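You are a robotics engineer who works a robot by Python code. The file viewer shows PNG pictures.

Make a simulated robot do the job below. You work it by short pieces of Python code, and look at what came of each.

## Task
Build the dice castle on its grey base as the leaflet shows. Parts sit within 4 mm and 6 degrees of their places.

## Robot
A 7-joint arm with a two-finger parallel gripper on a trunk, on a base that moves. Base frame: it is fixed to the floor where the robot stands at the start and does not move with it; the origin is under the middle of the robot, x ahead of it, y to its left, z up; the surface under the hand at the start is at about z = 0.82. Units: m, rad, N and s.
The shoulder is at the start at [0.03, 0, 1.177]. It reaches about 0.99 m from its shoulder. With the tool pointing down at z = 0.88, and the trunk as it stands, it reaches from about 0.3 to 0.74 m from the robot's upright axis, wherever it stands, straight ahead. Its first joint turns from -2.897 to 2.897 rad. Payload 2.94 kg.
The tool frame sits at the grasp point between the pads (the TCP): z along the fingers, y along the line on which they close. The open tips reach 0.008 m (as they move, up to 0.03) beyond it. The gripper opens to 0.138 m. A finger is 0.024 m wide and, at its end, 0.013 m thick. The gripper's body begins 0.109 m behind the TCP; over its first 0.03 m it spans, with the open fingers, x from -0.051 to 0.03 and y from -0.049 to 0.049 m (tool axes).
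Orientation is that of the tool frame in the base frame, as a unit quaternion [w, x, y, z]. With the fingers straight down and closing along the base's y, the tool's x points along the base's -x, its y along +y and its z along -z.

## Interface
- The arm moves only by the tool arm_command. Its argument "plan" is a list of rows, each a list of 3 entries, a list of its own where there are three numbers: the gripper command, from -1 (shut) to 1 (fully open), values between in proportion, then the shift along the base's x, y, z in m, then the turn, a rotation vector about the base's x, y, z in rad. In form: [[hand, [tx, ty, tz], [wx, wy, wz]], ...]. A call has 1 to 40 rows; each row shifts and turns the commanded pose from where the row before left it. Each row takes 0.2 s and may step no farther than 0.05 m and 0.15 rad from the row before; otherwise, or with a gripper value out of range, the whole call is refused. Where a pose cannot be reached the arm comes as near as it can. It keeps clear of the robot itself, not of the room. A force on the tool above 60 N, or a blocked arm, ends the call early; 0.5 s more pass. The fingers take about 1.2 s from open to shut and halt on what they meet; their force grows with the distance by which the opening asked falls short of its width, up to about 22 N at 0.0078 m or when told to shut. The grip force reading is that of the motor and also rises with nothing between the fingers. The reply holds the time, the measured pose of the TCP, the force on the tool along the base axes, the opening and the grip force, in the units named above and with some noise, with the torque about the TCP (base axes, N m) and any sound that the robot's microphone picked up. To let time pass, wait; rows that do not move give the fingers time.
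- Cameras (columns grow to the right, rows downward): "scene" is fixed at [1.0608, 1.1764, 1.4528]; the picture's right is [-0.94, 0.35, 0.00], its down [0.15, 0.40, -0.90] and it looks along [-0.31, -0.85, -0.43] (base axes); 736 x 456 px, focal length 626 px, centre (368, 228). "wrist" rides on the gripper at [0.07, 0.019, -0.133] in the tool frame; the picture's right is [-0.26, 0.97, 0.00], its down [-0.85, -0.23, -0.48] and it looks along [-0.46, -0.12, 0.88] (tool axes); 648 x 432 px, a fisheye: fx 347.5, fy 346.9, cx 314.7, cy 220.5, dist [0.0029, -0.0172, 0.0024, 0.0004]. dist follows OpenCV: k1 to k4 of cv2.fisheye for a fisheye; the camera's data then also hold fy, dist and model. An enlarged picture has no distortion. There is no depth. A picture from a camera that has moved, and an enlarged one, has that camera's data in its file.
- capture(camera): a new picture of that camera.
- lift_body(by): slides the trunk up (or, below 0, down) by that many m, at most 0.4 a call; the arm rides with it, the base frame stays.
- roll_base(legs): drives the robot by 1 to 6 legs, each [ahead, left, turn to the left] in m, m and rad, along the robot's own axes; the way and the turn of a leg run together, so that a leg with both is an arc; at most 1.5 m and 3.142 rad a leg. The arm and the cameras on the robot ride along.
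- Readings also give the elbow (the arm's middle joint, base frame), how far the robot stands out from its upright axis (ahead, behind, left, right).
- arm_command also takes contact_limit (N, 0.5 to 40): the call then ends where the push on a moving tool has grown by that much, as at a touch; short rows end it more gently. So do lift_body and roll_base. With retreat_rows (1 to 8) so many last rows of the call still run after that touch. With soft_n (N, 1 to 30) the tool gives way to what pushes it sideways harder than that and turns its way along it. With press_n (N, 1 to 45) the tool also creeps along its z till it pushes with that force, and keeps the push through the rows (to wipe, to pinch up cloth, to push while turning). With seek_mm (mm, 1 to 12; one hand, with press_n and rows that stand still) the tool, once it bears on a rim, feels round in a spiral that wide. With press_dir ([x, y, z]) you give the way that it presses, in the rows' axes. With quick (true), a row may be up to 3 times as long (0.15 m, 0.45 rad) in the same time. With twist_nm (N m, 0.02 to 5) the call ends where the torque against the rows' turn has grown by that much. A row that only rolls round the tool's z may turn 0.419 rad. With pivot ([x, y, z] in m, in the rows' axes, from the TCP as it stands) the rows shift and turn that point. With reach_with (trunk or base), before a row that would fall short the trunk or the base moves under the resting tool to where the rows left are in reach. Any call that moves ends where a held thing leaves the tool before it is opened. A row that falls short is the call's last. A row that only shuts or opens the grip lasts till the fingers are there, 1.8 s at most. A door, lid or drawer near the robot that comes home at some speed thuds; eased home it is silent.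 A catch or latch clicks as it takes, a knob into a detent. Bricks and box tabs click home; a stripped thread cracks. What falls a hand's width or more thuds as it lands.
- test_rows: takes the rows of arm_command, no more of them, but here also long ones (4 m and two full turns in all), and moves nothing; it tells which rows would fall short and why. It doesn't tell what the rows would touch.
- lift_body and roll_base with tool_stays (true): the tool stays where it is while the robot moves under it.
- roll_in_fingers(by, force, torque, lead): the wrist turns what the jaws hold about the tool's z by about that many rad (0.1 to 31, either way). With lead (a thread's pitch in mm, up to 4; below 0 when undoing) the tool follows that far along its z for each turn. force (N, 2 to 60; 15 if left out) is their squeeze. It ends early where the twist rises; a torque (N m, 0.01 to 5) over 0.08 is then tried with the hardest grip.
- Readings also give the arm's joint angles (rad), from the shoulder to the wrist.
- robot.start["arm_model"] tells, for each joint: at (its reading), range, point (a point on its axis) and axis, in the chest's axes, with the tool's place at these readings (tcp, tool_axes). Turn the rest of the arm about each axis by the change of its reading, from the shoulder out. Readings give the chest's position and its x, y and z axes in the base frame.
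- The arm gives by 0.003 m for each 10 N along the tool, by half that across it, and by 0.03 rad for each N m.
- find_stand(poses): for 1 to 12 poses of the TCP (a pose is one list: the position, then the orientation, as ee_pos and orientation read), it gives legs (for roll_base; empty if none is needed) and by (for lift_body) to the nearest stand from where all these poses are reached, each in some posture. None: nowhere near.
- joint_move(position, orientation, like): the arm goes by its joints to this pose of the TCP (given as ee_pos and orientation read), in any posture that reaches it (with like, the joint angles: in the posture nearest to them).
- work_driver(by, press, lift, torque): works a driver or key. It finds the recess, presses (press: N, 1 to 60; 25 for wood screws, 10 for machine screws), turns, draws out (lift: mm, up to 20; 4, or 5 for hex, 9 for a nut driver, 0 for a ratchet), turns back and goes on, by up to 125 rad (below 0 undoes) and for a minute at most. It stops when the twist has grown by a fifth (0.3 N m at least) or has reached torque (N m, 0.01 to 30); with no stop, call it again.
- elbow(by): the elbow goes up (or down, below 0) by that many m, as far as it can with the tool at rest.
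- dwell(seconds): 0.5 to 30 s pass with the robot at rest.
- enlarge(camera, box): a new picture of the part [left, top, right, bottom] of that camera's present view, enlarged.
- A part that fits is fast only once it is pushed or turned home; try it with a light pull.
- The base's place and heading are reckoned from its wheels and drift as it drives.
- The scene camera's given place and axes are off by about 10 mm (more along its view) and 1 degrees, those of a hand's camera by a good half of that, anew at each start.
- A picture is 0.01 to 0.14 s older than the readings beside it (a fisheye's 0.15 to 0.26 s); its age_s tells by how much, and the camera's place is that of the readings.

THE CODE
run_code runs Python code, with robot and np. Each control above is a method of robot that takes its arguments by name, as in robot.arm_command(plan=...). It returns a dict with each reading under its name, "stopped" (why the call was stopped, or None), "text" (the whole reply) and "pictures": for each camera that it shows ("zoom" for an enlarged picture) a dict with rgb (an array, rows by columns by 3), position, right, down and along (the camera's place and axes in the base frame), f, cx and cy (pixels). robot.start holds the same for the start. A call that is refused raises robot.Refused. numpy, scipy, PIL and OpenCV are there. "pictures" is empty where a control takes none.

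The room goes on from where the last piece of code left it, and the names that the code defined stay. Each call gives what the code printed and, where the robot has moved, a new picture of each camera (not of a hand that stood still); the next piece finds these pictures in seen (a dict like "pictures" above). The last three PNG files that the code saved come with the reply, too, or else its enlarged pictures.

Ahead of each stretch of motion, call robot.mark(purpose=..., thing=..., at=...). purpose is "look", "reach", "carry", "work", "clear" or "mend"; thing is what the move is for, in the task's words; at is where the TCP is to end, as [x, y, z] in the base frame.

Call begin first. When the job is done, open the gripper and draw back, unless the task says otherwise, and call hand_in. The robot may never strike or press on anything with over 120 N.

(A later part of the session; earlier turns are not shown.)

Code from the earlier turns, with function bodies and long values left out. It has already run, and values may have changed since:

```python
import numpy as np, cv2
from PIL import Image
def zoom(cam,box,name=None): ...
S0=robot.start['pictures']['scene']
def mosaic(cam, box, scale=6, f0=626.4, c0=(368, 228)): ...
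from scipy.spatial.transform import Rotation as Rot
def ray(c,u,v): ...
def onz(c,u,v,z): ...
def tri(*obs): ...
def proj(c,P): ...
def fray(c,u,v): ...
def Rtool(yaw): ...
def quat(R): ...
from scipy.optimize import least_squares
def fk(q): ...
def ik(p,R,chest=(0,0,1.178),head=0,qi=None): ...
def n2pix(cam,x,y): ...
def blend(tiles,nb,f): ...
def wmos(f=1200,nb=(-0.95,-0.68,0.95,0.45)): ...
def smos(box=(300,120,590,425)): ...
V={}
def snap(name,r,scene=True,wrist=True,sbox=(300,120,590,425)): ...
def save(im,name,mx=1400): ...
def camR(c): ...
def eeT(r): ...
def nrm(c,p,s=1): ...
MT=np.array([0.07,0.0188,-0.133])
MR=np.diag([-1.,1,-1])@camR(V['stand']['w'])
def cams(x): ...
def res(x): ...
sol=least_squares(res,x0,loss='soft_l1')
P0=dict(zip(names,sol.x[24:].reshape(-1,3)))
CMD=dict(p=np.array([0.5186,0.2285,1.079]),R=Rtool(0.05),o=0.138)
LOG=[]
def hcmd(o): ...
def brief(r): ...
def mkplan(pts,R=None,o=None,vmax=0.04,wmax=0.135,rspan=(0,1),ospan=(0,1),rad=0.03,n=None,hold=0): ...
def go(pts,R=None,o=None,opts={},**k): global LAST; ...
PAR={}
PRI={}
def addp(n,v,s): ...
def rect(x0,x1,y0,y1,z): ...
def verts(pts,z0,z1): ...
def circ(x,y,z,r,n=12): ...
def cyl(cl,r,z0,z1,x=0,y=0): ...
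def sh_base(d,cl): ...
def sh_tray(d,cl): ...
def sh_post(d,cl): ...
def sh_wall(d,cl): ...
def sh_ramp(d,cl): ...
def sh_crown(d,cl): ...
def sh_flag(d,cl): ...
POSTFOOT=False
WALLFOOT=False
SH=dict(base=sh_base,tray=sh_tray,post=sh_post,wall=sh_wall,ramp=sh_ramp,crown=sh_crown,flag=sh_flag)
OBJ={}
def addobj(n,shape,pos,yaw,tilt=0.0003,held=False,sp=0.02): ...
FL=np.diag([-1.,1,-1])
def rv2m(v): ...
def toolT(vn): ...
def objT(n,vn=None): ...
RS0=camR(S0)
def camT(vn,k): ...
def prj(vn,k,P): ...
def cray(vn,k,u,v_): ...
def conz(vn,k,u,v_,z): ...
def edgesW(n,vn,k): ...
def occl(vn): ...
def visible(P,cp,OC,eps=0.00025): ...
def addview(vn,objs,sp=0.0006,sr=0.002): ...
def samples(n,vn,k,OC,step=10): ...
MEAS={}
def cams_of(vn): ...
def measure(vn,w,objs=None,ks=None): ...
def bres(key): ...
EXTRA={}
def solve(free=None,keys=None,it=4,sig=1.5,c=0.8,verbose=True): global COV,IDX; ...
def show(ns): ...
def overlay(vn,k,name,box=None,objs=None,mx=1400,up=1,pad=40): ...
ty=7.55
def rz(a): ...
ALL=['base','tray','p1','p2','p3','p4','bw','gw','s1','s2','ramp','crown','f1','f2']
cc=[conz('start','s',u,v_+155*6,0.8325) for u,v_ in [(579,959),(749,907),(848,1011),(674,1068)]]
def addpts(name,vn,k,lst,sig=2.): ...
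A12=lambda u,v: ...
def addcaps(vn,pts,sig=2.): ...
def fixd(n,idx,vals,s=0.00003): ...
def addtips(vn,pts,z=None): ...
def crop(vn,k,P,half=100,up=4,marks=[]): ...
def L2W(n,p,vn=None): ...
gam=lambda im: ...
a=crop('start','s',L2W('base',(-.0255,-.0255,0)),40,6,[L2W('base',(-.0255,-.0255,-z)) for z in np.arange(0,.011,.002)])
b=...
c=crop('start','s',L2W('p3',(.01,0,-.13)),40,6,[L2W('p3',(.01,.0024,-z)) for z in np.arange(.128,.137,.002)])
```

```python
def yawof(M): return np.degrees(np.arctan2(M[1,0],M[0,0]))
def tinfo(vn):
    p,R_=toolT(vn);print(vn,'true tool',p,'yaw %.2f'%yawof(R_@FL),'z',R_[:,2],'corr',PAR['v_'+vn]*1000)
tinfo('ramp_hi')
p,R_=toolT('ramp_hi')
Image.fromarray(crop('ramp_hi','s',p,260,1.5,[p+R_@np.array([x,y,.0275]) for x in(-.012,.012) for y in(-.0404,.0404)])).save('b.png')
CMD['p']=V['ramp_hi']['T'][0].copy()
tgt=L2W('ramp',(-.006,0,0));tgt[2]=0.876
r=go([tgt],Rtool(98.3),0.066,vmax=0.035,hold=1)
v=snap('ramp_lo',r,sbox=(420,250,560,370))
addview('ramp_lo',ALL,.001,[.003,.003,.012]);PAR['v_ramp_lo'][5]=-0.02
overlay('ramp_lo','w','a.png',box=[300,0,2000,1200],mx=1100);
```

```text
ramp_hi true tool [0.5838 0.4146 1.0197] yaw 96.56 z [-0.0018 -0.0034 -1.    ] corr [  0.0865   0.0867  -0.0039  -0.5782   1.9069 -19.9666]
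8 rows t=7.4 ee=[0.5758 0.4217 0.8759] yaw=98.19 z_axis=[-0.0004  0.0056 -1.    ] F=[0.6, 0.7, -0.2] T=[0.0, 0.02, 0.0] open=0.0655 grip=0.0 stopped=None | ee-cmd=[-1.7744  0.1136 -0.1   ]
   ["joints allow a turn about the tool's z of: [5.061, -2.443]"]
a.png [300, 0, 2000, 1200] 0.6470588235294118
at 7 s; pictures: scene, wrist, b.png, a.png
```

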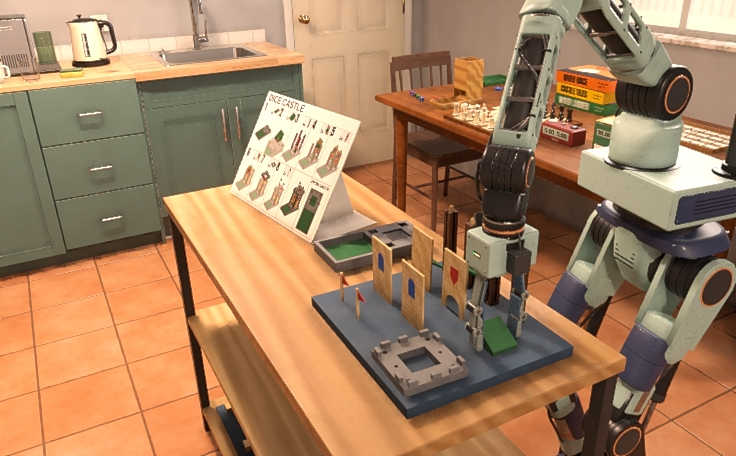

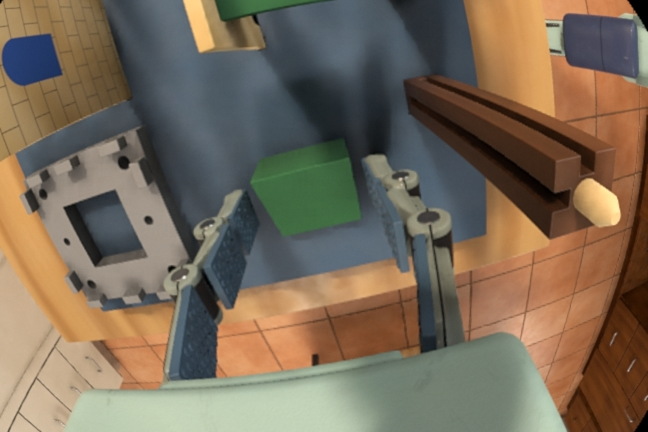

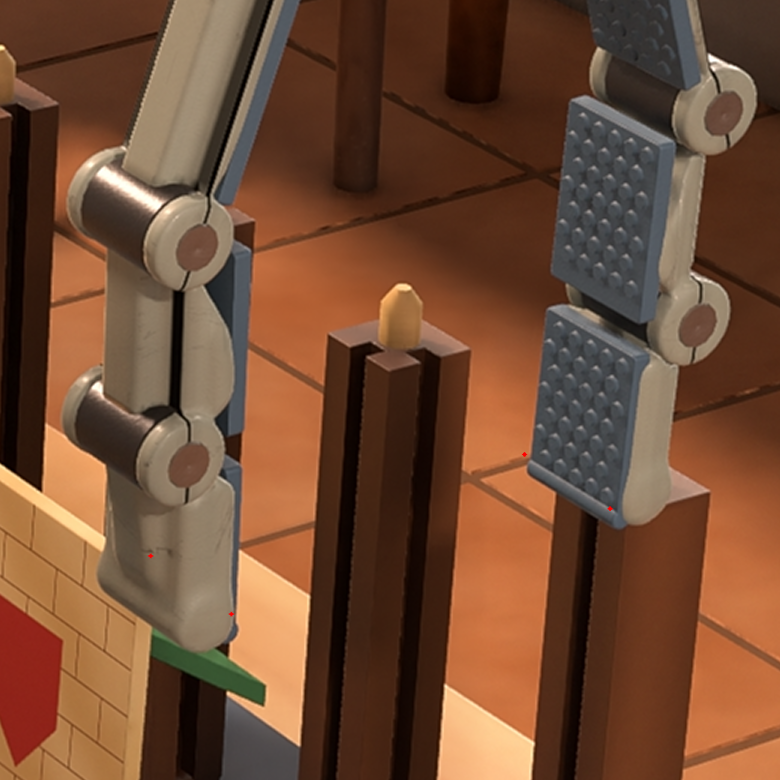

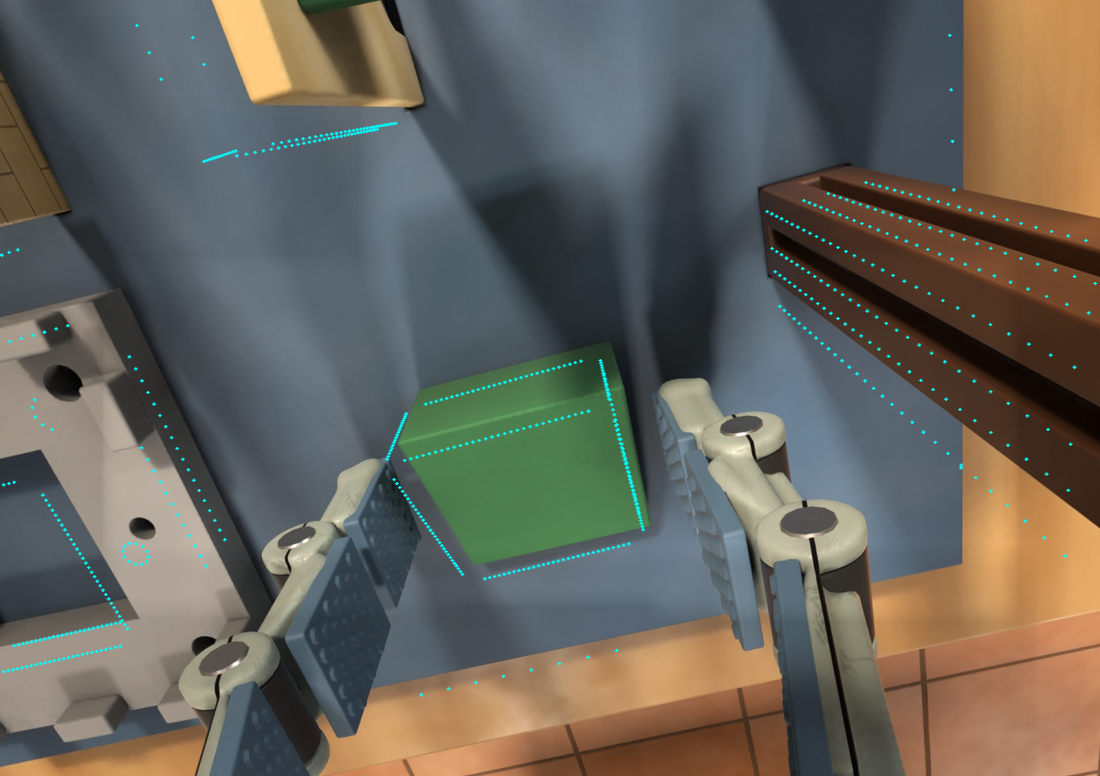

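```python
p,R_=toolT('ramp_hi');u=prj('ramp_hi','s',p)[0];org=np.array([int(u[0]-260),int(u[1]-260)])
capS=np.array([(189,464),(197,247),(697,324),(723,113)])/1.5+org
def fn_caps():
    xd,yd,xp,yp,L_=PAR['cap'];z,o=PAR['cz_ramp_hi'];p,R_=toolT('ramp_hi')
    Pp=np.array([(-xd,-o/2-yd,z),(-xp,-o/2-yp,z-L_),(-xd,o/2+yd,z),(-xp,o/2+yp,z-L_)])
    return ((prj('ramp_hi','s',Pp@R_.T+p)-capS)/0.7).ravel()
EXTRA['capS']=(['cap','cz_ramp_hi','v_ramp_hi','scene','fs'],fn_caps)
from scipy.optimize import differential_evolution, minimize
def odt(vn,k,nb=8):
    c=V[vn][k]
    g=cv2.GaussianBlur(gam(c['rgb']),(0,0),1.2);E=cv2.Canny(g,14,30,L2gradient=True)>0
    gx=cv2.Sobel(g.astype(np.float32),-1,1,0);gy=cv2.Sobel(g.astype(np.float32),-1,0,1)
    an=0.5*np.arctan2(2*(gx*gy).sum(2),(gx*gx-gy*gy).sum(2))%np.pi
    return np.array([cv2.distanceTransform((~(E&(abs((an-b*np.pi/nb+np.pi/2)%np.pi-np.pi/2)<np.pi/nb*0.9))).astype(np.uint8),cv2.DIST_L2,3) for b in range(nb)])
def coarse(vn,par,objs,rng,ks=('w',),cap=10,seed=0):
    OC=occl(vn);D=[]
    for k in ks:
        DT=odt(vn,k)
        for n in objs:
            I,Tt,u,t=samples(n,vn,k,OC,20)
            if not len(I): continue
            E=edgesW(n,vn,k);P=E[I,0]+(E[I,1]-E[I,0])*Tt[:,None];p,R_=objT(n,vn)
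            D.append((k,n,(P-p)@R_,np.round((np.arctan2(t[:,0],-t[:,1])%np.pi)/(np.pi/8)).astype(int)%8,DT))
    x0=PAR[par].copy();rng=np.array(rng,float)
    def cost(d):
        PAR[par]=x0+d*rng;s=[]
        for k,n,Pl,b,DT in D:
            p,R_=objT(n,vn);u=prj(vn,k,Pl@R_.T+p).round().astype(int)
            s.append(np.minimum(DT[b,np.clip(u[:,1],0,DT.shape[1]-1),np.clip(u[:,0],0,DT.shape[2]-1)],cap*3))
        s=np.concatenate(s);return np.mean(s/(s+cap))
    s=differential_evolution(cost,[(-1,1)]*6,popsize=14,maxiter=70,seed=seed,tol=0.01,polish=False,x0=np.zeros(6))
    PAR[par]=x0+s.x*rng;return s.fun
def locate(vn,rng=(.009,.009,.006,.02,.02,.035),refine=True):
    st=[n for n in V[vn]['objs'] if not OBJ[n]['held'] and ('w',n) not in V[vn].get('skip',[])]
    f=coarse(vn,'v_'+vn,st,rng)
    for w in (8,5,3):
        measure(vn,w,st,['w']);solve(['v_'+vn],[k for k in MEAS if k[0]==vn and k[2] in st and k[1]!='s'],it=3,c=w/3,verbose=w==3)
    print('coarse',round(f,3));tinfo(vn)
SP,SR=0.003,[.008,.008,.015]
for vn in ('stand','ramp_hi','ramp_lo'): PRI['v_'+vn][1][:]=[SP]*3+SR
PRI['v_start'][1][:]=[.006,.006,.003]+SR
locate('ramp_lo')
PRI['tz_stand'][0][0]=0.006;PRI['tz_stand'][1][0]=0.001
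for w in (4,2.5):
    measure('ramp_lo',w,ks=['w']);solve(it=3,c=w/4)
show(['scene','mount','fs','o_base','o_tray','o_ramp','v_start','v_stand','v_ramp_hi','v_ramp_lo','tz_stand','tz_ramp_hi','cap','cz_stand','cz_ramp_hi','d_post','d_wall','d_ramp'])
print(fn_caps()*.7)
def intool(n,vn,pl=(0,0,0)):
    p,R_=toolT(vn);R_=R_@FL;t,Q=objT(n,vn);M=R_.T@Q
    print(n,'in hand frame (mm)',(R_.T@(t+Q@np.array(pl,float)-p)*1000).round(2),'yaw %.2f'%yawof(M),'axis',M[:,2])
intool('ramp','ramp_lo')
p,R_=toolT('ramp_lo')
Image.fromarray(crop('ramp_lo','s',p,200,2,[p+R_@np.array([x,y,.030]) for x in(-.012,.012) for y in(-.033,.033)])).save('b.png')
for vn in V: print(vn,V[vn]['r']['joint angles'],V[vn]['r']['chest position'],V[vn]['r']['chest axes'])
```

```text
n 777 median|r| 0.327 frac<1 0.84
coarse 0.066
ramp_lo true tool [0.5785 0.4248 0.8793] yaw 98.40 z [-0.0023  0.0014 -1.    ] corr [ 2.6727  3.0989  3.3968 -4.2223  1.8419  3.7123]
n 5134 median|r| 0.173 frac<1 0.96
n 5124 median|r| 0.17 frac<1 0.96
scene [ -0.29  -3.9    2.89 -15.31 -16.59   5.81] +- [4.54 3.18 2.02 0.52 0.5  5.08]
mount [  7.81   6.22 -16.5    2.18 -11.63  10.94] +- [0.33 0.25 1.18 1.29 2.48 1.18]
fs [-0.05 -1.75] +- [1.44 0.85]
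o_base [570.63 -23.33 842.89   0.    -0.     7.1 ] +- [2.45 1.58 1.79 0.02 0.02 0.29]
o_tray [640.54 317.62 836.61  -0.     0.     7.36] +- [1.58 1.62 1.78 0.02 0.02 0.29]
o_ramp [576.04 425.5  837.02   0.     0.    97.34] +- [1.63 1.57 1.79 0.02 0.02 0.3 ]
v_start [ 2.38 -1.2  -2.53  2.67  4.99  4.84] +- [2.28 1.77 1.48 2.04 2.71 5.12]
v_stand [ 0.29 -2.27 -1.54  2.52  6.37  4.97] +- [1.68 1.6  1.45 1.42 2.52 5.1 ]
v_ramp_hi [ -0.64  -0.38  -2.27  -6.94   4.48 -18.23] +- [1.61 1.57 1.45 2.48 1.3  5.11]
v_ramp_lo [  1.95   2.47   1.57 -10.06   5.13   5.23] +- [1.62 1.57 1.45 2.51 1.37 5.11]
tz_stand [ 7.18 12.11] +- [0.96 0.35]
tz_ramp_hi [27.21 12.02] +- [1.45 0.37]
cap [13.93 13.78 14.25 14.77 40.21] +- [0.16 0.22 0.17 0.23 0.19]
cz_stand [-28.59 138.22] +- [1.17 0.4 ]
cz_ramp_hi [-9.85 80.4 ] +- [1.16 0.4 ]
d_post [  9.89   2.42   4.5  150.     4.05] +- [0.01 0.01 0.03 1.   0.08]
d_wall [  1.93  34.61 128.  ] +- [0.02 0.04 5.  ]
d_ramp [24.95 24.93 34.78  7.09] +- [0.04 0.03 0.13 0.16]
[-1.5065 -1.1013 -1.2539 -0.4066  1.4039 -0.3267  1.8479 -0.5061]
ramp in hand frame (mm) [  1.72   1.25 -40.46] yaw -1.15 axis [-0.0036  0.0061  1.    ]
start [0.007, 0.178, 0.077, 2.011, -0.016, 0.955, 0.077] [0.0016, -0.0, 1.178] [[1.0, 0.0, 0.0], [0.0, 1.0, 0.0], [0.0, 0.0, 1.0]]
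stand [0.007, 0.178, 0.077, 2.009, -0.017, 0.955, 0.079] [0.0862, 0.2028, 1.1775] [[1.0, 0.001, -0.0004], [-0.001, 1.0, -0.0005], [0.0004, 0.0005, 1.0]]
ramp_hi [-0.115, 0.562, 0.424, 1.679, -0.278, 0.958, -1.063] [0.0861, 0.2026, 1.1772] [[1.0, 0.001, 0.0], [-0.001, 1.0, 0.0], [0.0, 0.0, 1.0]]
ramp_lo [-0.195, 0.805, 0.333, 1.737, -0.387, 0.665, -0.97] [0.0862, 0.2026, 1.1772] [[1.0, 0.001, -0.0001], [-0.001, 1.0, 0.0], [0.0001, 0.0, 1.0]]
at 7 s; pictures: b.png
```

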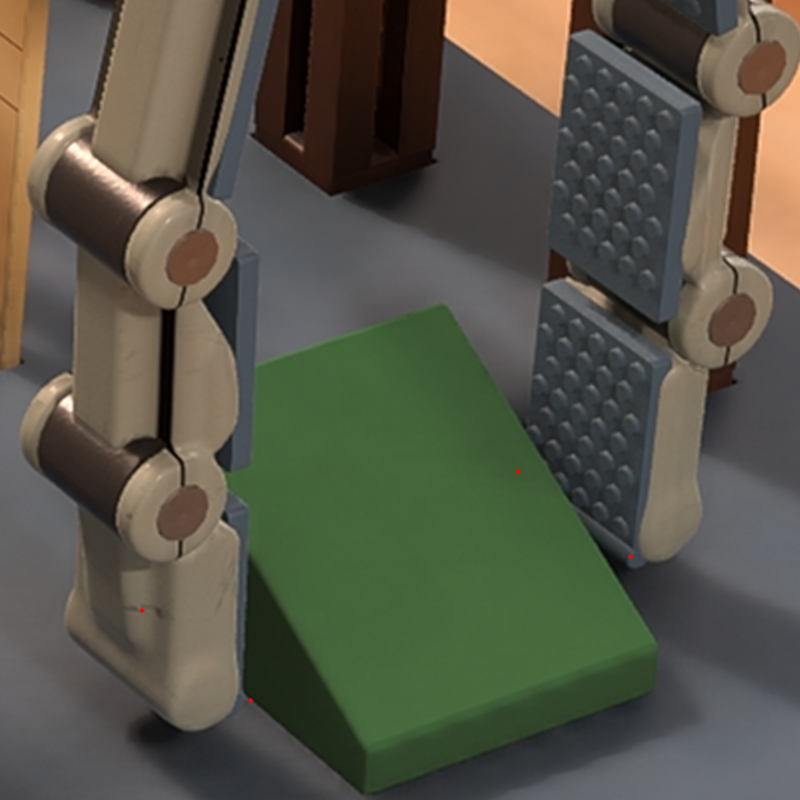

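```python
r=robot.dwell(seconds=0.5);print(brief(r),r['joint angles'])
v=snap('ramp_lo2',r,sbox=(420,250,560,370))
addview('ramp_lo2',ALL,SP,SR)
tinfo('ramp_lo');locate('ramp_lo2');intool('ramp','ramp_lo2')
```

```text
t=7.9 ee=[0.5757 0.4216 0.8762] yaw=98.19 z_axis=[ 0.0011  0.0043 -1.    ] F=[-0.1, 0.3, 0.5] T=[0.0, -0.01, 0.0] open=0.0655 grip=0.2 stopped=None | ee-cmd=[-1.8744  0.0136  0.2   ] [-0.195, 0.803, 0.333, 1.738, -0.387, 0.663, -0.97]
ramp_lo true tool [0.5778 0.4242 0.8775] yaw 98.49 z [-0.0055 -0.0044 -1.    ] corr [  1.9548   2.4698   1.5732 -10.0626   5.1332   5.233 ]
n 761 median|r| 0.232 frac<1 0.83
coarse 0.078
ramp_lo2 true tool [0.5777 0.4242 0.8744] yaw 98.49 z [-0.0027 -0.0036 -1.    ] corr [ 1.9904  2.5679 -1.8098 -7.9023  3.8313  5.1812]
ramp in hand frame (mm) [  1.68   1.32 -37.37] yaw -1.15 axis [-0.0032  0.0032  1.    ]
at 8 s; pictures: scene, wrist, 183_zoom.png, 184_zoom.png, 185_zoom.png
```

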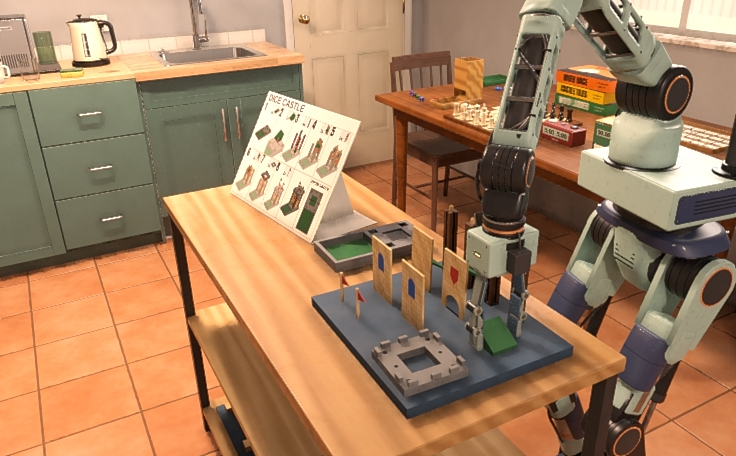

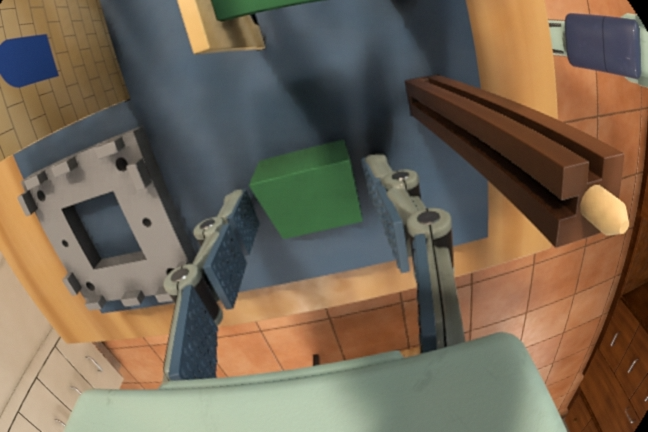

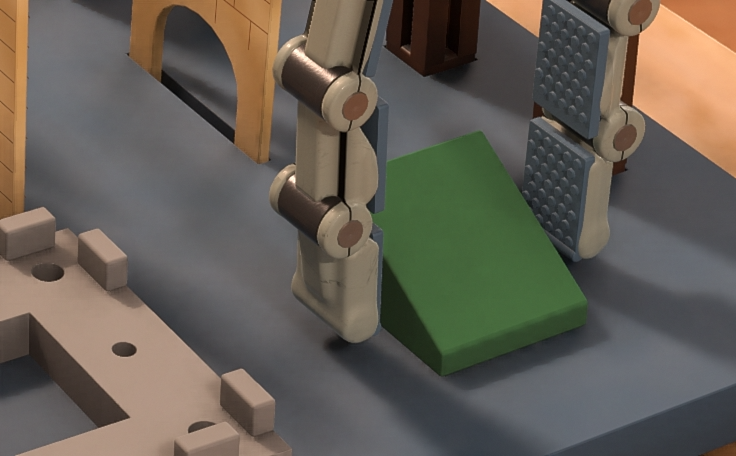

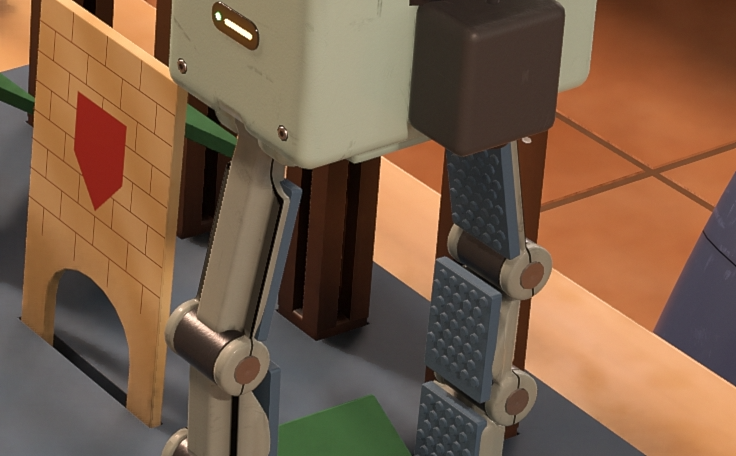

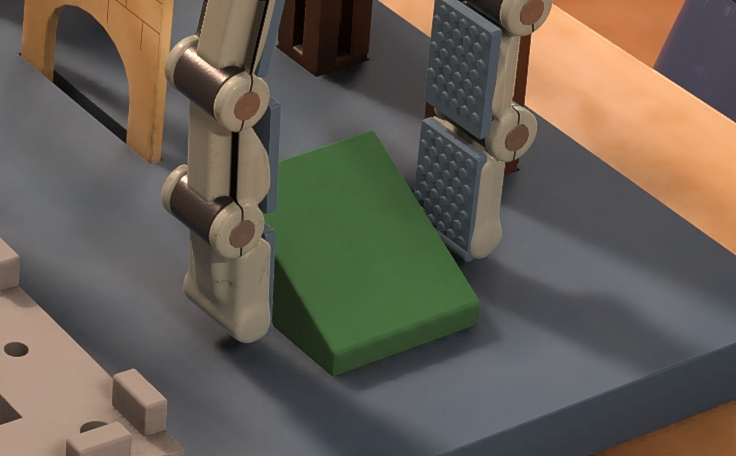

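```python
del EXTRA['capS']
for vn in ('ramp_hi','ramp_lo'): PRI['v_'+vn][1][:]=[.004]*3+[.006,.006,.03]
PRI['v_stand'][1][:]=[.002,.003,.001,.002,.002,.003];PRI['v_start'][1][:]=[.004,.004,.001,.002,.002,.006]
SP,SR=0.0006,[.002,.002,.002]
PRI['v_ramp_lo2'][1][:]=[SP]*3+SR
def capP(vn,side):
    xd,yd,xp,yp,L_=PAR['cap'];z,o=PAR['cz_'+vn];p,R_=toolT(vn)
    return np.array([(side*xd,-o/2-yd,z),(side*xp,-o/2-yp,z-L_),(side*xd,o/2+yd,z),(side*xp,o/2+yp,z-L_)])@R_.T+p
def findcaps(vn,k,srch=22):
    p,R_=toolT(vn);side=np.sign((camT(vn,k)[0]-p)@R_[:,0]);im=cv2.GaussianBlur(V[vn][k]['rgb'].astype(np.float32),(0,0),0.8);out=[]
    t=np.arange(40)*np.pi/20;ring=np.outer(np.cos(t),R_[:,1])+np.outer(np.sin(t),R_[:,2])
    for P in capP(vn,side):
        c=prj(vn,k,P)[0];e=prj(vn,k,P+0.0048*ring)-c;nn=e/np.linalg.norm(e,axis=1)[:,None]
        def f(x):
            a=(c+x[:2]+e*x[2]+1.2*nn).astype(np.float32)[None];b=(c+x[:2]+e*x[2]-1.2*nn).astype(np.float32)[None]
            return -np.sqrt(np.linalg.norm(cv2.remap(im,a[...,0],a[...,1],1)-cv2.remap(im,b[...,0],b[...,1],1),axis=2)).mean()
        best=min(((f(np.array([dx,dy,s])),dx,dy,s) for dx in range(-srch,srch+1,2) for dy in range(-srch,srch+1,2) for s in (.92,1,1.08)))
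        s=minimize(f,best[1:],method='Nelder-Mead',options=dict(initial_simplex=np.array(best[1:])+np.r_[np.zeros((1,3)),np.diag([1,1,.04])]))
        out.append(c+s.x[:2]);print(k,s.x.round(2),round(s.fun,1),end=' | ')
    print();out=np.array(out)
    EXTRA[f'cap{k}_'+vn]=(['cap','cz_'+vn,'fs']+(['scene','v_'+vn] if k=='s' else ['mount']),lambda:((prj(vn,k,capP(vn,side))-out)/(1 if k=='s' else 2.5)).ravel())
solve(it=3)
addp('cz_ramp_lo2',[-.0075,.0655],[.03,.0005])
findcaps('ramp_lo2','w');findcaps('ramp_lo2','s')
solve(it=4,c=0.6)
show(['scene','mount','fs','o_base','o_tray','o_ramp','v_start','v_stand','v_ramp_hi','v_ramp_lo','v_ramp_lo2','tz_stand','tz_ramp_hi','cap','cz_stand','cz_ramp_hi','cz_ramp_lo2'])
print(EXTRA['caps_ramp_lo2'][1](),EXTRA['capw_ramp_lo2'][1]()*2.5)
intool('ramp','ramp_lo2');tinfo('ramp_lo2')
p,R_=toolT('ramp_lo2')
Image.fromarray(np.hstack([crop('ramp_lo2','s',p,200,1.5,list(capP('ramp_lo2',-1))+[p+R_@np.array([x,y,.030]) for x in(-.012,.012) for y in(-.033,.033)]),crop('ramp_lo2','w',p,600,.5,capP('ramp_lo2',1))])).save('b.png')
```

```text
n 5885 median|r| 0.172 frac<1 0.95
w [-4.17  3.69  0.9 ] -8.0 | w [-5.59  6.39  0.9 ] -7.2 | w [4.76 2.1  0.89] -8.0 | w [7.27 4.73 0.89] -7.7 | 
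s [-2.05  3.68  0.88] -7.6 | s [-1.89  2.09  0.88] -7.7 | s [3.27 2.19 0.88] -7.7 | s [3.46 0.71 0.87] -7.4 | 
n 5885 median|r| 0.163 frac<1 0.94
scene [ -2.48  -6.01   3.2  -15.47 -16.54   6.13] +- [1.69 1.63 1.54 0.5  0.49 1.89]
mount [  6.47   5.2  -16.64  -1.96  -5.71   6.03] +- [0.2  0.21 1.15 1.01 1.16 1.15]
fs [-0.71 -0.14] +- [1.43 0.8 ]
o_base [569.08 -24.85 843.8    0.    -0.     7.11] +- [0.98 0.6  1.23 0.02 0.02 0.11]
o_tray [638.88 316.1  837.57  -0.     0.     7.38] +- [0.58 0.6  1.22 0.02 0.02 0.11]
o_ramp [574.36 423.98 837.96   0.     0.    97.36] +- [0.56 0.58 1.22 0.02 0.02 0.13]
v_start [-0.01 -2.82 -0.62 -0.9  -0.83  0.18] +- [0.92 0.77 0.54 1.39 1.32 1.64]
v_stand [-2.27 -3.93  0.31 -1.08  0.01  0.33] +- [0.67 0.61 0.47 1.07 1.18 1.57]
v_ramp_hi [ -2.26  -2.86  -0.22   0.13   1.53 -23.32] +- [0.56 0.57 0.47 1.25 1.13 1.56]
v_ramp_lo [ 0.33  0.2   3.22 -3.21  1.71  0.35] +- [0.56 0.57 0.46 1.2  1.09 1.56]
v_ramp_lo2 [ 0.36  0.29 -0.16 -0.99  0.48  0.35] +- [0.56 0.57 0.46 1.18 1.06 1.55]
tz_stand [ 7.22 12.02] +- [0.96 0.35]
tz_ramp_hi [27.03 11.95] +- [1.44 0.37]
cap [13.12 13.97 13.18 14.96 40.03] +- [0.17 0.21 0.16 0.21 0.27]
cz_stand [-28.15 137.81] +- [1.17 0.36]
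cz_ramp_hi [-9.66 80.64] +- [1.18 0.35]
cz_ramp_lo2 [-7.59 65.68] +- [1.16 0.36]
[ 0.06    0.0153  0.094   0.0747 -0.2795 -0.2553 -0.2901 -0.1649] [-0.0572  0.1348 -0.3601 -0.1762 -0.0138 -0.1922 -0.4516 -0.8741]
ramp in hand frame (mm) [  2.19   1.43 -38.09] yaw -0.84 axis [ 0.0032 -0.0011  1.    ]
ramp_lo2 true tool [0.5761 0.4219 0.876 ] yaw 98.21 z [ 0.0006  0.0033 -1.    ] corr [ 0.3648  0.2893 -0.1565 -0.9882  0.484   0.3496]
at 8 s; pictures: b.png
```

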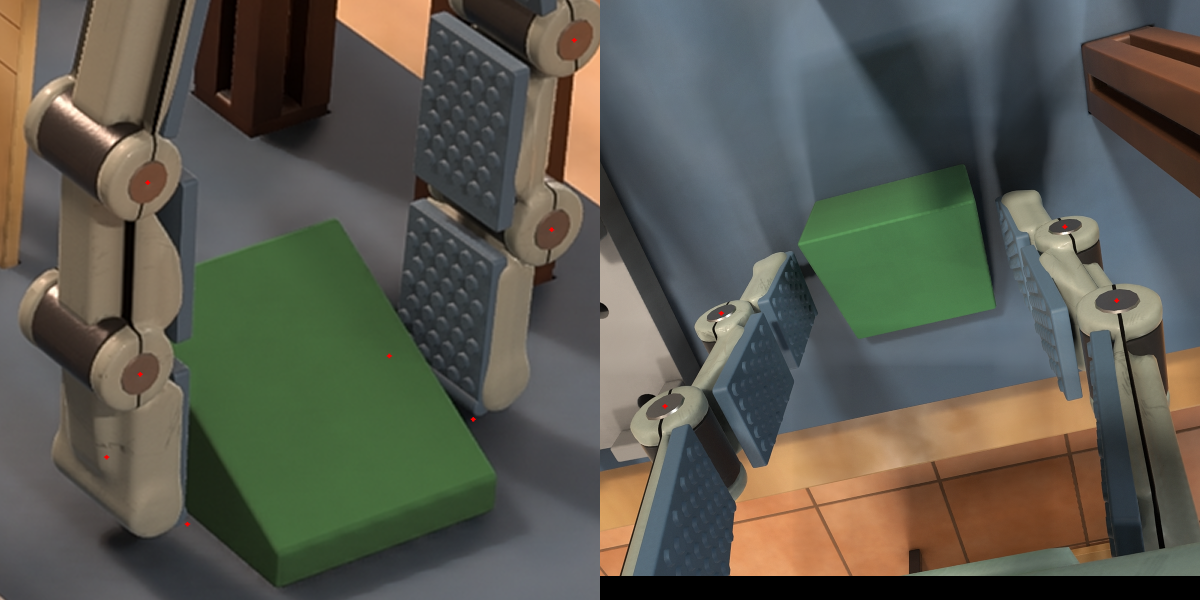

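```python
lc=(np.array([[272,29],[517,111],[386,438],[168,302]],float)-[537,397])/1680.3
cp,cR=camT('start','s');ds=np.c_[lc,np.ones(4)]@cR.T
def fl(x):
    P=cp+ds*x[:,None];return np.r_[P[0]+P[2]-P[1]-P[3],P[2,2]-.826,P[3,2]-.826]
print(cp+ds*least_squares(fl,np.ones(4)).x[:,None])
CMD['p']=np.array([0.5758,0.4217,0.8761])
r=go([CMD['p']+[-0.001,-0.003,0.002]],Rtool(97.5),0.056,n=2)
def grip(o=0.0,hold=0):
    global LAST
    r=robot.arm_command(plan=[[hcmd(o),[0,0,0],[0,0,0]]]*(1+hold));CMD['o']=o;LAST=r;print('grip',brief(r));return r
r=grip()
Image.fromarray(np.zeros((8,8,3),np.uint8)).save('n.png')
```

```text
[[ 0.7378 -0.5242  1.0874]
 [ 0.6128 -0.1301  1.0857]
 [ 0.7525 -0.0906  0.8256]
 [ 0.8778 -0.4846  0.8264]]
2 rows t=8.6 ee=[0.5754 0.4205 0.8789] yaw=97.70 z_axis=[-0.0004  0.0056 -1.    ] F=[-0.9, -0.3, 0.4] T=[-0.01, -0.02, 0.01] open=0.0559 grip=0.1 stopped=None | ee-cmd=[0.6 1.8 0.8]
   ["joints allow a turn about the tool's z of: [5.061, -2.443]"]
grip t=9.7 ee=[0.5754 0.4205 0.8791] yaw=97.70 z_axis=[-0.0017  0.0041 -1.    ] F=[-0.6, 0.2, 0.2] T=[-0.03, 0.02, 0.0] open=0.0499 grip=22.0 stopped=None | ee-cmd=[0.6 1.8 1. ]
at 10 s; pictures: scene, wrist, n.png
```

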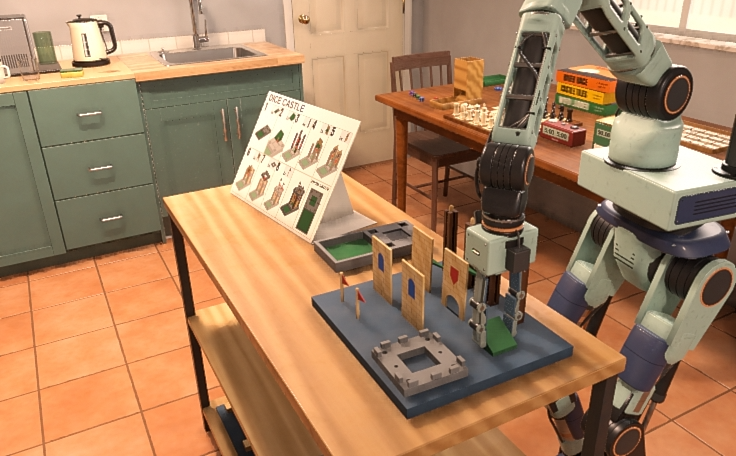

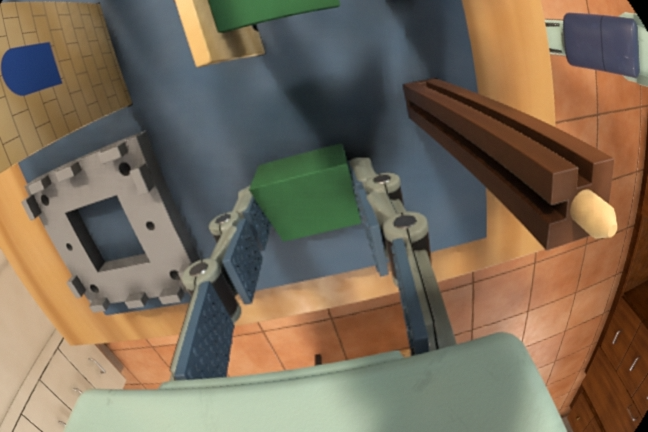

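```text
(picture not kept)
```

```python
byaw=np.degrees(PAR['o_base'][5])
tgt=L2W('base',(-.004,0,0.041+0.006))
robot.mark(purpose='carry',thing='green ramp',at=[float(x) for x in tgt-[0,0,.012]])
CMD['p']=np.array([0.5754,0.4200,0.8786])
r=go([[0.577,0.42,1.065],[tgt[0],tgt[1]+0.03,1.065],tgt],Rtool(byaw),vmax=0.045,rspan=(0.17,0.85),rad=[0.05,0.09],hold=3)
v=snap('ramp_hov',r,sbox=(310,190,432,275))
ST=[n for n in ALL if n!='ramp']
addobj('ramp_h','ramp',[.004,0,-.041],0,0.02,held=True,sp=0.003)
addview('ramp_hov',ST+['ramp_h'],SP,SR);V['ramp_hov']['skip']=[('w',n) for n in ST if n not in('base','tray')]
locate('ramp_hov')
def fitheld(vn,n,rng=(.003,.002,.003,.02,.03,.02),ks=('w','s')):
    f=coarse(vn,'o_'+n,[n],rng,ks=ks,cap=4)
    for w in (5,3,2.5):
        measure(vn,w,[n]);solve(['o_'+n],[k for k in MEAS if k[2]==n],it=3,c=w/3,verbose=w<3)
    print('coarse',round(f,3));show(['o_'+n])
def rel(n,vn,ref='base',pl=(0,0,0),say=True):
    t,Q=objT(n,vn);b,B=objT(ref,vn);M=B.T@Q;d=B.T@(t+Q@np.array(pl,float)-b)
    if say: print(n,pl,'in',ref,(d*1000).round(2),'yaw %.2f'%yawof(M),'axis',M[:,2])
    return d,M
fitheld('ramp_hov','ramp_h');rel('ramp_h','ramp_hov')
def two(vn,P,hw=350,hs=175,objs=None,name='a.png',size=650):
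    o=[]
    for k,h in(('w',hw),('s',hs)):
        if k not in V[vn]: continue
        u=prj(vn,k,P)[0].astype(int);H,W=V[vn][k]['rgb'].shape[:2];h=min(h,H//2,W//2);x=int(np.clip(u[0]-h,0,W-2*h));y=int(np.clip(u[1]-h,0,H-2*h))
        o.append(cv2.resize(overlay(vn,k,None,[x,y,x+2*h,y+2*h],objs,mx=size,up=8),(size,size)))
    Image.fromarray(np.hstack(o)).save(name)
two('ramp_hov',L2W('base',(0,0,0.01)))
```

```text
23 rows t=14.4 ee=[ 0.5651 -0.0252  0.8928] yaw=7.22 z_axis=[ 0.0003 -0.004  -1.    ] F=[-0.7, -0.6, -0.7] T=[0.01, -0.04, -0.03] open=0.0499 grip=21.9 stopped=None | ee-cmd=[-0.0081  0.15    1.9974]
   ['mean force: [0.01, -0.18, -0.58]', "joints allow a turn about the tool's z of: [4.363, -3.142]"]
n 246 median|r| 0.287 frac<1 0.93
coarse 0.029
ramp_hov true tool [ 0.5653 -0.0265  0.8917] yaw 7.22 z [ 0.0016 -0.0045 -1.    ] corr [ 0.1874 -1.2761 -1.0868 -0.458  -1.3969 -0.0284]
n 150 median|r| 0.309 frac<1 0.94
coarse 0.051
o_ramp_h [  4.86   0.21 -40.02   0.16   1.05  -0.03] +- [0.06 0.08 0.12 0.22 0.08 0.13]
ramp_h (0, 0, 0) in base [ 0.94 -1.1   7.9 ] yaw 0.08 axis [0.0172 0.0019 0.9999]
at 14 s; pictures: scene, wrist, a.png
```

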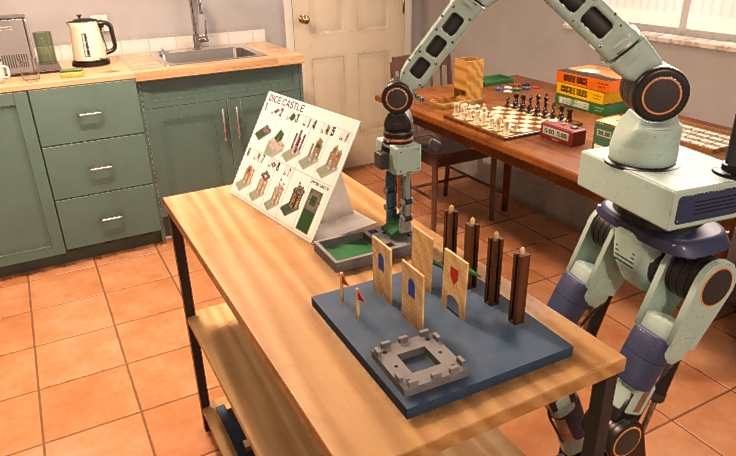

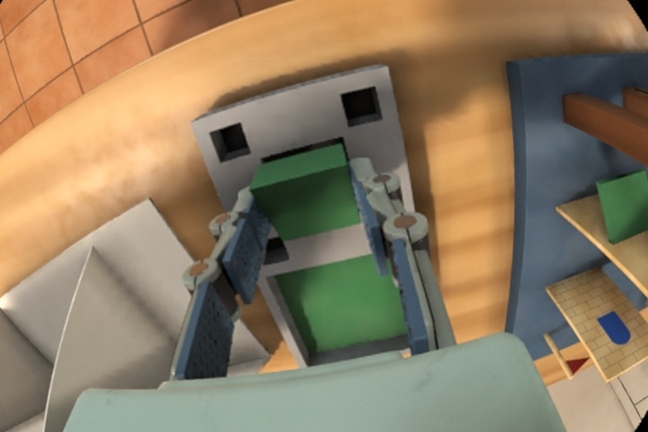

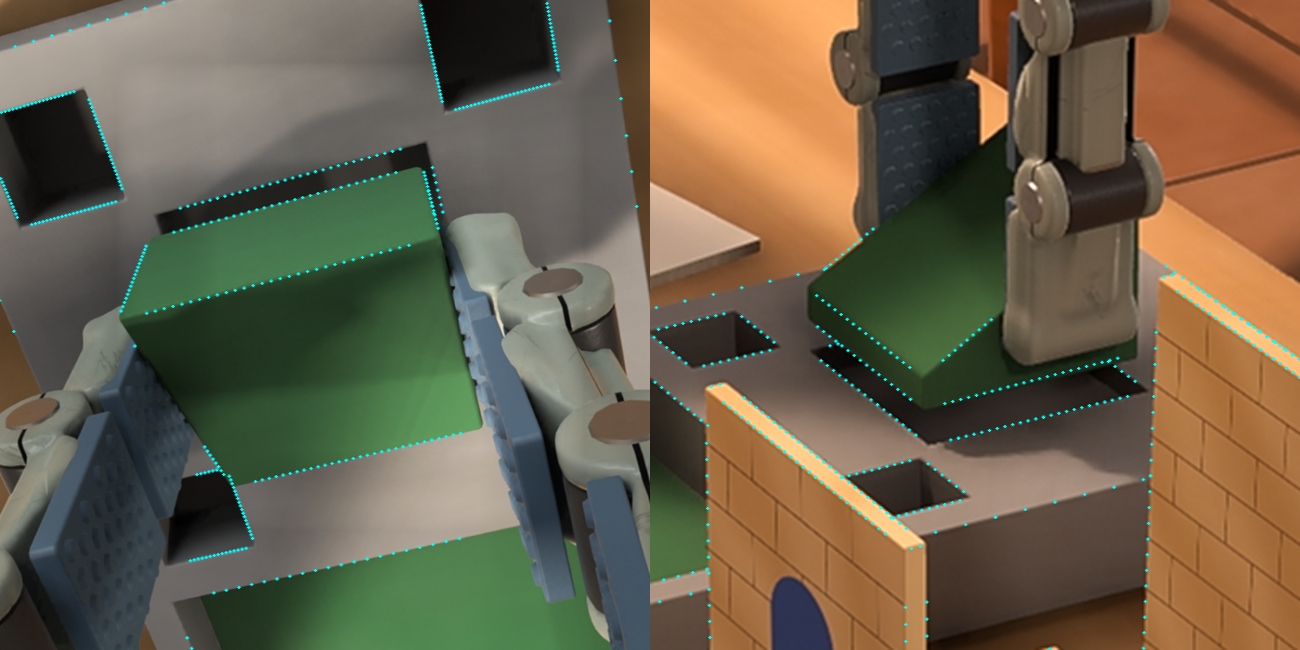

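```python
def aligncmd(vn,n,pos,yaw=0,pl=(0,0,0),ref='base',rot=1.0,Mt=None):
    """new CMD position/orientation that brings point pl of held n to pos (ref frame) with ref-yaw"""
    t,Q=objT(n,vn);b,B=objT(ref,vn);p,_=toolT(vn)
    rv=Rot.from_matrix(B@(rz(yaw) if Mt is None else Mt)@Q.T).as_rotvec()*rot;dR=rv2m(rv)
    pn=b+B@np.array(pos,float)-dR@(t+Q@np.array(pl,float)-p)
    print('shift mm',((pn-p)*1000).round(2),'turn mrad',(rv*1000).round(1))
    return CMD['p']+pn-p,Rot.from_rotvec(rv)*CMD['R']
def wsmall():
    tiles=[zoom('wrist',[x,y,x+140,y+140]) for x in (140,250,360) for y in (30,145)]
    return blend(tiles,(-0.95,-0.68,0.95,0.45),1200)
def quick(vn,r,like,sbox=(310,190,432,266),full=False):
    v=dict(r={k:x for k,x in r.items() if k!='pictures'},w=wmos() if full else wsmall())
    if sbox: v['s']=smos(sbox)
    V[vn]=v;addview(vn,V[like]['objs'],SP,SR);v['skip']=list(V[like].get('skip',[]));PAR['v_'+vn]=PAR['v_'+like].copy()
    locate(vn,rng=(.002,.002,.002,.005,.005,.005))
_samples=samples
def samples(n,vn,k,OC,step=10):
    I,Tt,u,t=_samples(n,vn,k,OC,step);c=V[vn][k]
    if 'ok' not in c: c['ok']=cv2.erode((cv2.blur(c['rgb'][::4,::4].max(2),(3,3))>0).astype(np.uint8),np.ones((13,13),np.uint8))>0
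    ok=c['ok'][(u[:,1]/4).astype(int),(u[:,0]/4).astype(int)]
    return I[ok],Tt[ok],u[ok],t[ok]
p,R_=aligncmd('ramp_hov','ramp_h',(0,0,0.0015))
r=go([p],R_,n=2,hold=3)
quick('ramp_2',r,'ramp_hov');measure('ramp_2',3,['ramp_h']);solve(['o_ramp_h','v_ramp_2','v_ramp_hov']);rel('ramp_h','ramp_2')
two('ramp_2',L2W('base',(0,0,0.01)),size=500)
```

```text
shift mm [-1.74  0.82 -6.49] turn mrad [  4.  -16.8  -1.4]
5 rows t=15.5 ee=[ 0.5629 -0.0249  0.885 ] yaw=7.11 z_axis=[ 0.01    0.0006 -0.9999] F=[-0.7, -0.1, -1.0] T=[0.01, 0.01, -0.01] open=0.0499 grip=21.6 stopped=None | ee-cmd=[-0.4635 -0.3709  0.6837]
   ['mean force: [-0.37, 0.14, -0.6]', "joints allow a turn about the tool's z of: [4.363, -3.142]"]
n 213 median|r| 0.216 frac<1 0.92
coarse 0.026
ramp_2 true tool [ 0.5632 -0.0265  0.8859] yaw 7.21 z [ 0.0135  0.0009 -0.9999] corr [ 0.3344 -1.5942  0.9025  0.2889 -3.5275  1.7469]
n 759 median|r| 0.272 frac<1 0.93
ramp_h (0, 0, 0) in base [-0.58 -0.74  1.98] yaw 0.04 axis [ 0.0051 -0.0013  1.    ]
at 16 s; pictures: scene, wrist, a.png
```

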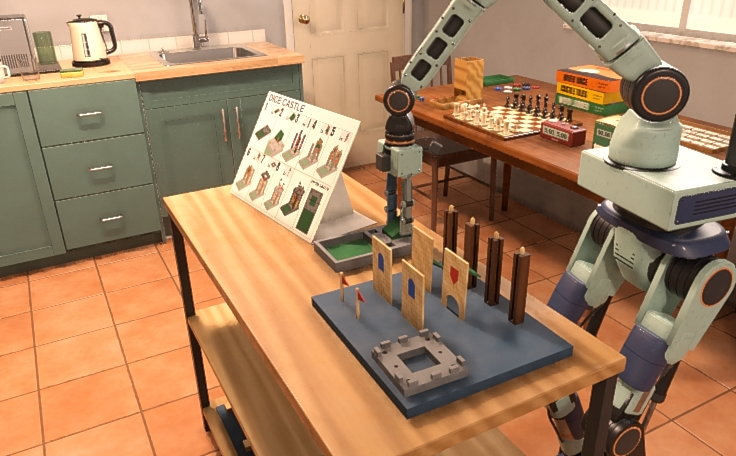

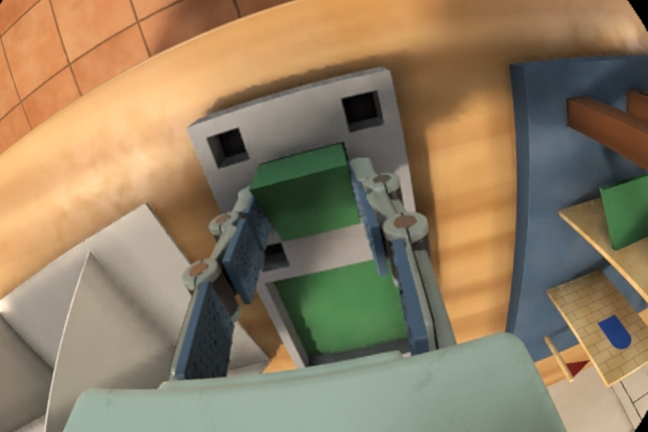

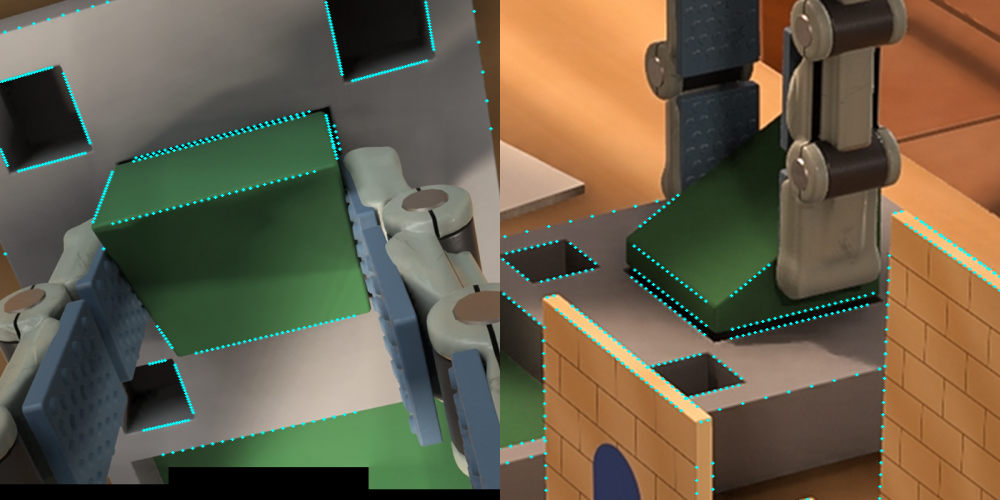

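```python
def rows(steps,opts={},o=None,turns=None):
    global LAST
    o=CMD['o'] if o is None else o
    plan=[[hcmd(o),[float(x) for x in s],[0,0,0] if turns is None else [float(x) for x in turns[i]]] for i,s in enumerate(steps)]
    r=robot.arm_command(plan=plan,**opts);CMD['p']=CMD['p']+np.sum(steps,0);CMD['o']=o;LAST=r
    if turns is not None:
        for t in turns: CMD['R']=Rot.from_rotvec(t)*CMD['R']
    LOG.append((dict(CMD),{k:x for k,x in r.items() if k!='pictures'}))
    print(brief(r))
    extra=[l for l in r['text'].split('\n') if l.split(':')[0] not in ('t','ee_pos','orientation','contact_force','wrist_torque','opening','grasp_force','joint angles','elbow','trunk travel left (down, up)','robot x, y, heading','stands out','chest position','chest axes',"joints allow a turn about the tool's z of")]
    if extra: print('  ',extra)
    if r['stopped']: CMD['p']=np.array(r['ee_pos'])
    return r
r=rows([(.0005,.0009,-.0003),(0,0,-.0012),(0,0,-.002),(0,0,-.002),(0,0,-.0015),(0,0,-.001),(0,0,0),(0,0,0),(0,0,0)],dict(contact_limit=4))
quick('ramp_3',r,'ramp_2');measure('ramp_3',3,['ramp_h']);solve(['o_ramp_h','v_ramp_3'],[k for k in MEAS if k[0]=='ramp_3']);rel('ramp_h','ramp_3')
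two('ramp_3',L2W('base',(0,0,0.01)),size=500)
```

```text
t=17.1 ee=[ 0.5633 -0.0239  0.8795] yaw=7.11 z_axis=[ 0.01    0.0006 -0.9999] F=[0.1, 0.0, -0.3] T=[0.02, -0.01, 0.0] open=0.0499 grip=21.6 stopped=stopped in row 6: the force on the tool changed by as much as was asked; the commanded pose now lies on the row's line, as far along as the tool got | ee-cmd=[-0.5635 -0.2709  3.1837]
   ["stopped in row 6: the force on the tool changed by as much as was asked; the commanded pose now lies on the row's line, as far along as the tool got"]
n 207 median|r| 0.222 frac<1 0.93
coarse 0.027
ramp_3 true tool [ 0.5636 -0.0252  0.8792] yaw 7.23 z [ 0.0125  0.0013 -0.9999] corr [ 0.3319 -1.2546 -0.2627  0.6225 -2.5492  2.0671]
n 304 median|r| 0.186 frac<1 0.94
ramp_h (0, 0, 0) in base [ 0.01  0.52 -4.74] yaw 0.06 axis [ 0.0055 -0.0031  1.    ]
at 17 s; pictures: scene, wrist, a.png
```

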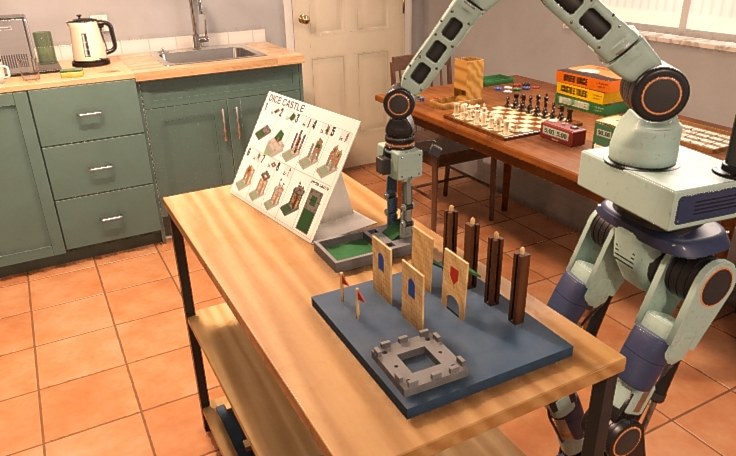

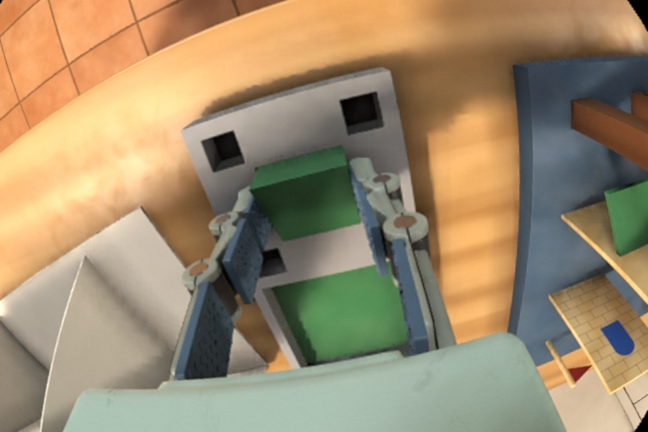

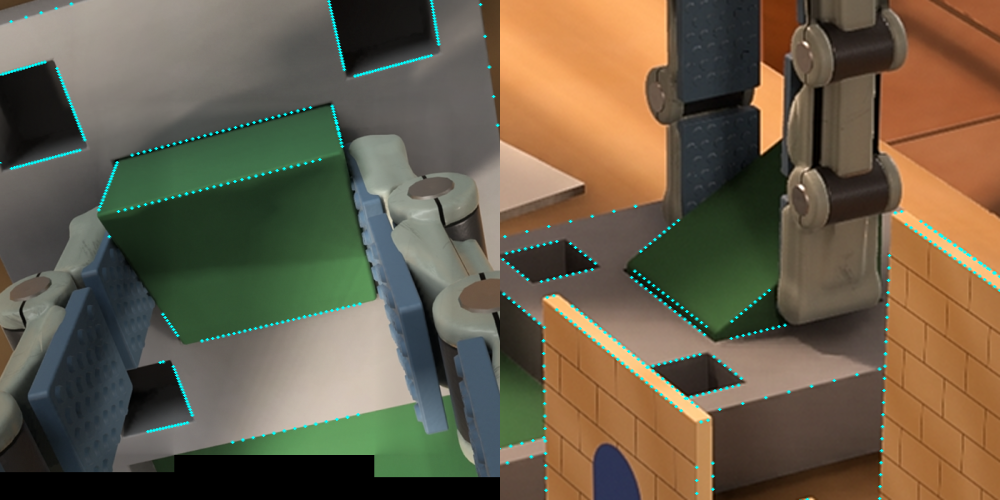

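```python
robot.mark(purpose='clear',thing='green ramp',at=[0.563,-0.024,0.93])
r=grip(0.062)
pp=L2W('p1',(0,0,0));tyaw=np.degrees(PAR['o_tray'][5]);print(pp,tyaw)
robot.mark(purpose='reach',thing='first post',at=[float(x) for x in pp])
r=go([[0.563,-0.024,1.05],[pp[0],pp[1],1.05],pp+[0,0,0.001]],Rtool(tyaw),0.04,vmax=0.04,ospan=(0.25,0.7),rad=[0.11,0.03],hold=3)
addobj('ramp_c','ramp',L2W('base',(0,0,-.006)),byaw)
ST=ST+['ramp_c']
def look(vn,r,objs,sbox=None,use=None,rng=(.004,.004,.004,.008,.008,.008)):
    V[vn]=dict(r={k:x for k,x in r.items() if k!='pictures'},w=wmos())
    if sbox: V[vn]['s']=smos(sbox)
    addview(vn,objs,0.0009,SR)
    if use: V[vn]['skip']=[('w',n) for n in objs if n not in use and not OBJ[n]['held']]
    locate(vn,rng)
look('p1_pre',r,ST,sbox=(310,190,432,266));intool('p1','p1_pre')
two('p1_pre',L2W('p1',(0,0,-.02)),size=500,hs=228)
```

```text
grip t=17.7 ee=[ 0.5633 -0.0238  0.8795] yaw=7.11 z_axis=[ 0.01    0.0006 -0.9999] F=[-0.1, -0.1, 0.3] T=[0.0, 0.0, -0.01] open=0.0622 grip=0.0 stopped=None | ee-cmd=[0.  0.1 0. ]
[0.5322 0.1663 0.9718] 7.377166567676622
15 rows t=20.8 ee=[0.533  0.1664 0.9737] yaw=7.45 z_axis=[ 0.0001 -0.002  -1.    ] F=[-0.8, -0.5, -0.6] T=[-0.02, -0.01, -0.05] open=0.04 grip=0.2 stopped=None | ee-cmd=[0.8289 0.0986 0.8762]
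   ['mean force: [-0.24, 0.03, -0.04]', "joints allow a turn about the tool's z of: [4.189, -3.665]"]
n 1347 median|r| 0.333 frac<1 0.87
coarse 0.052
p1_pre true tool [0.5336 0.1652 0.9733] yaw 7.56 z [ 0.0002 -0.0023 -1.    ] corr [ 0.5553 -1.1841 -0.3763 -0.3178 -0.1013  1.8029]
p1 in hand frame (mm) [-1.23  1.26 -1.5 ] yaw -0.31 axis [-0.0004 -0.0013  1.    ]
at 21 s; pictures: scene, wrist, a.png
```

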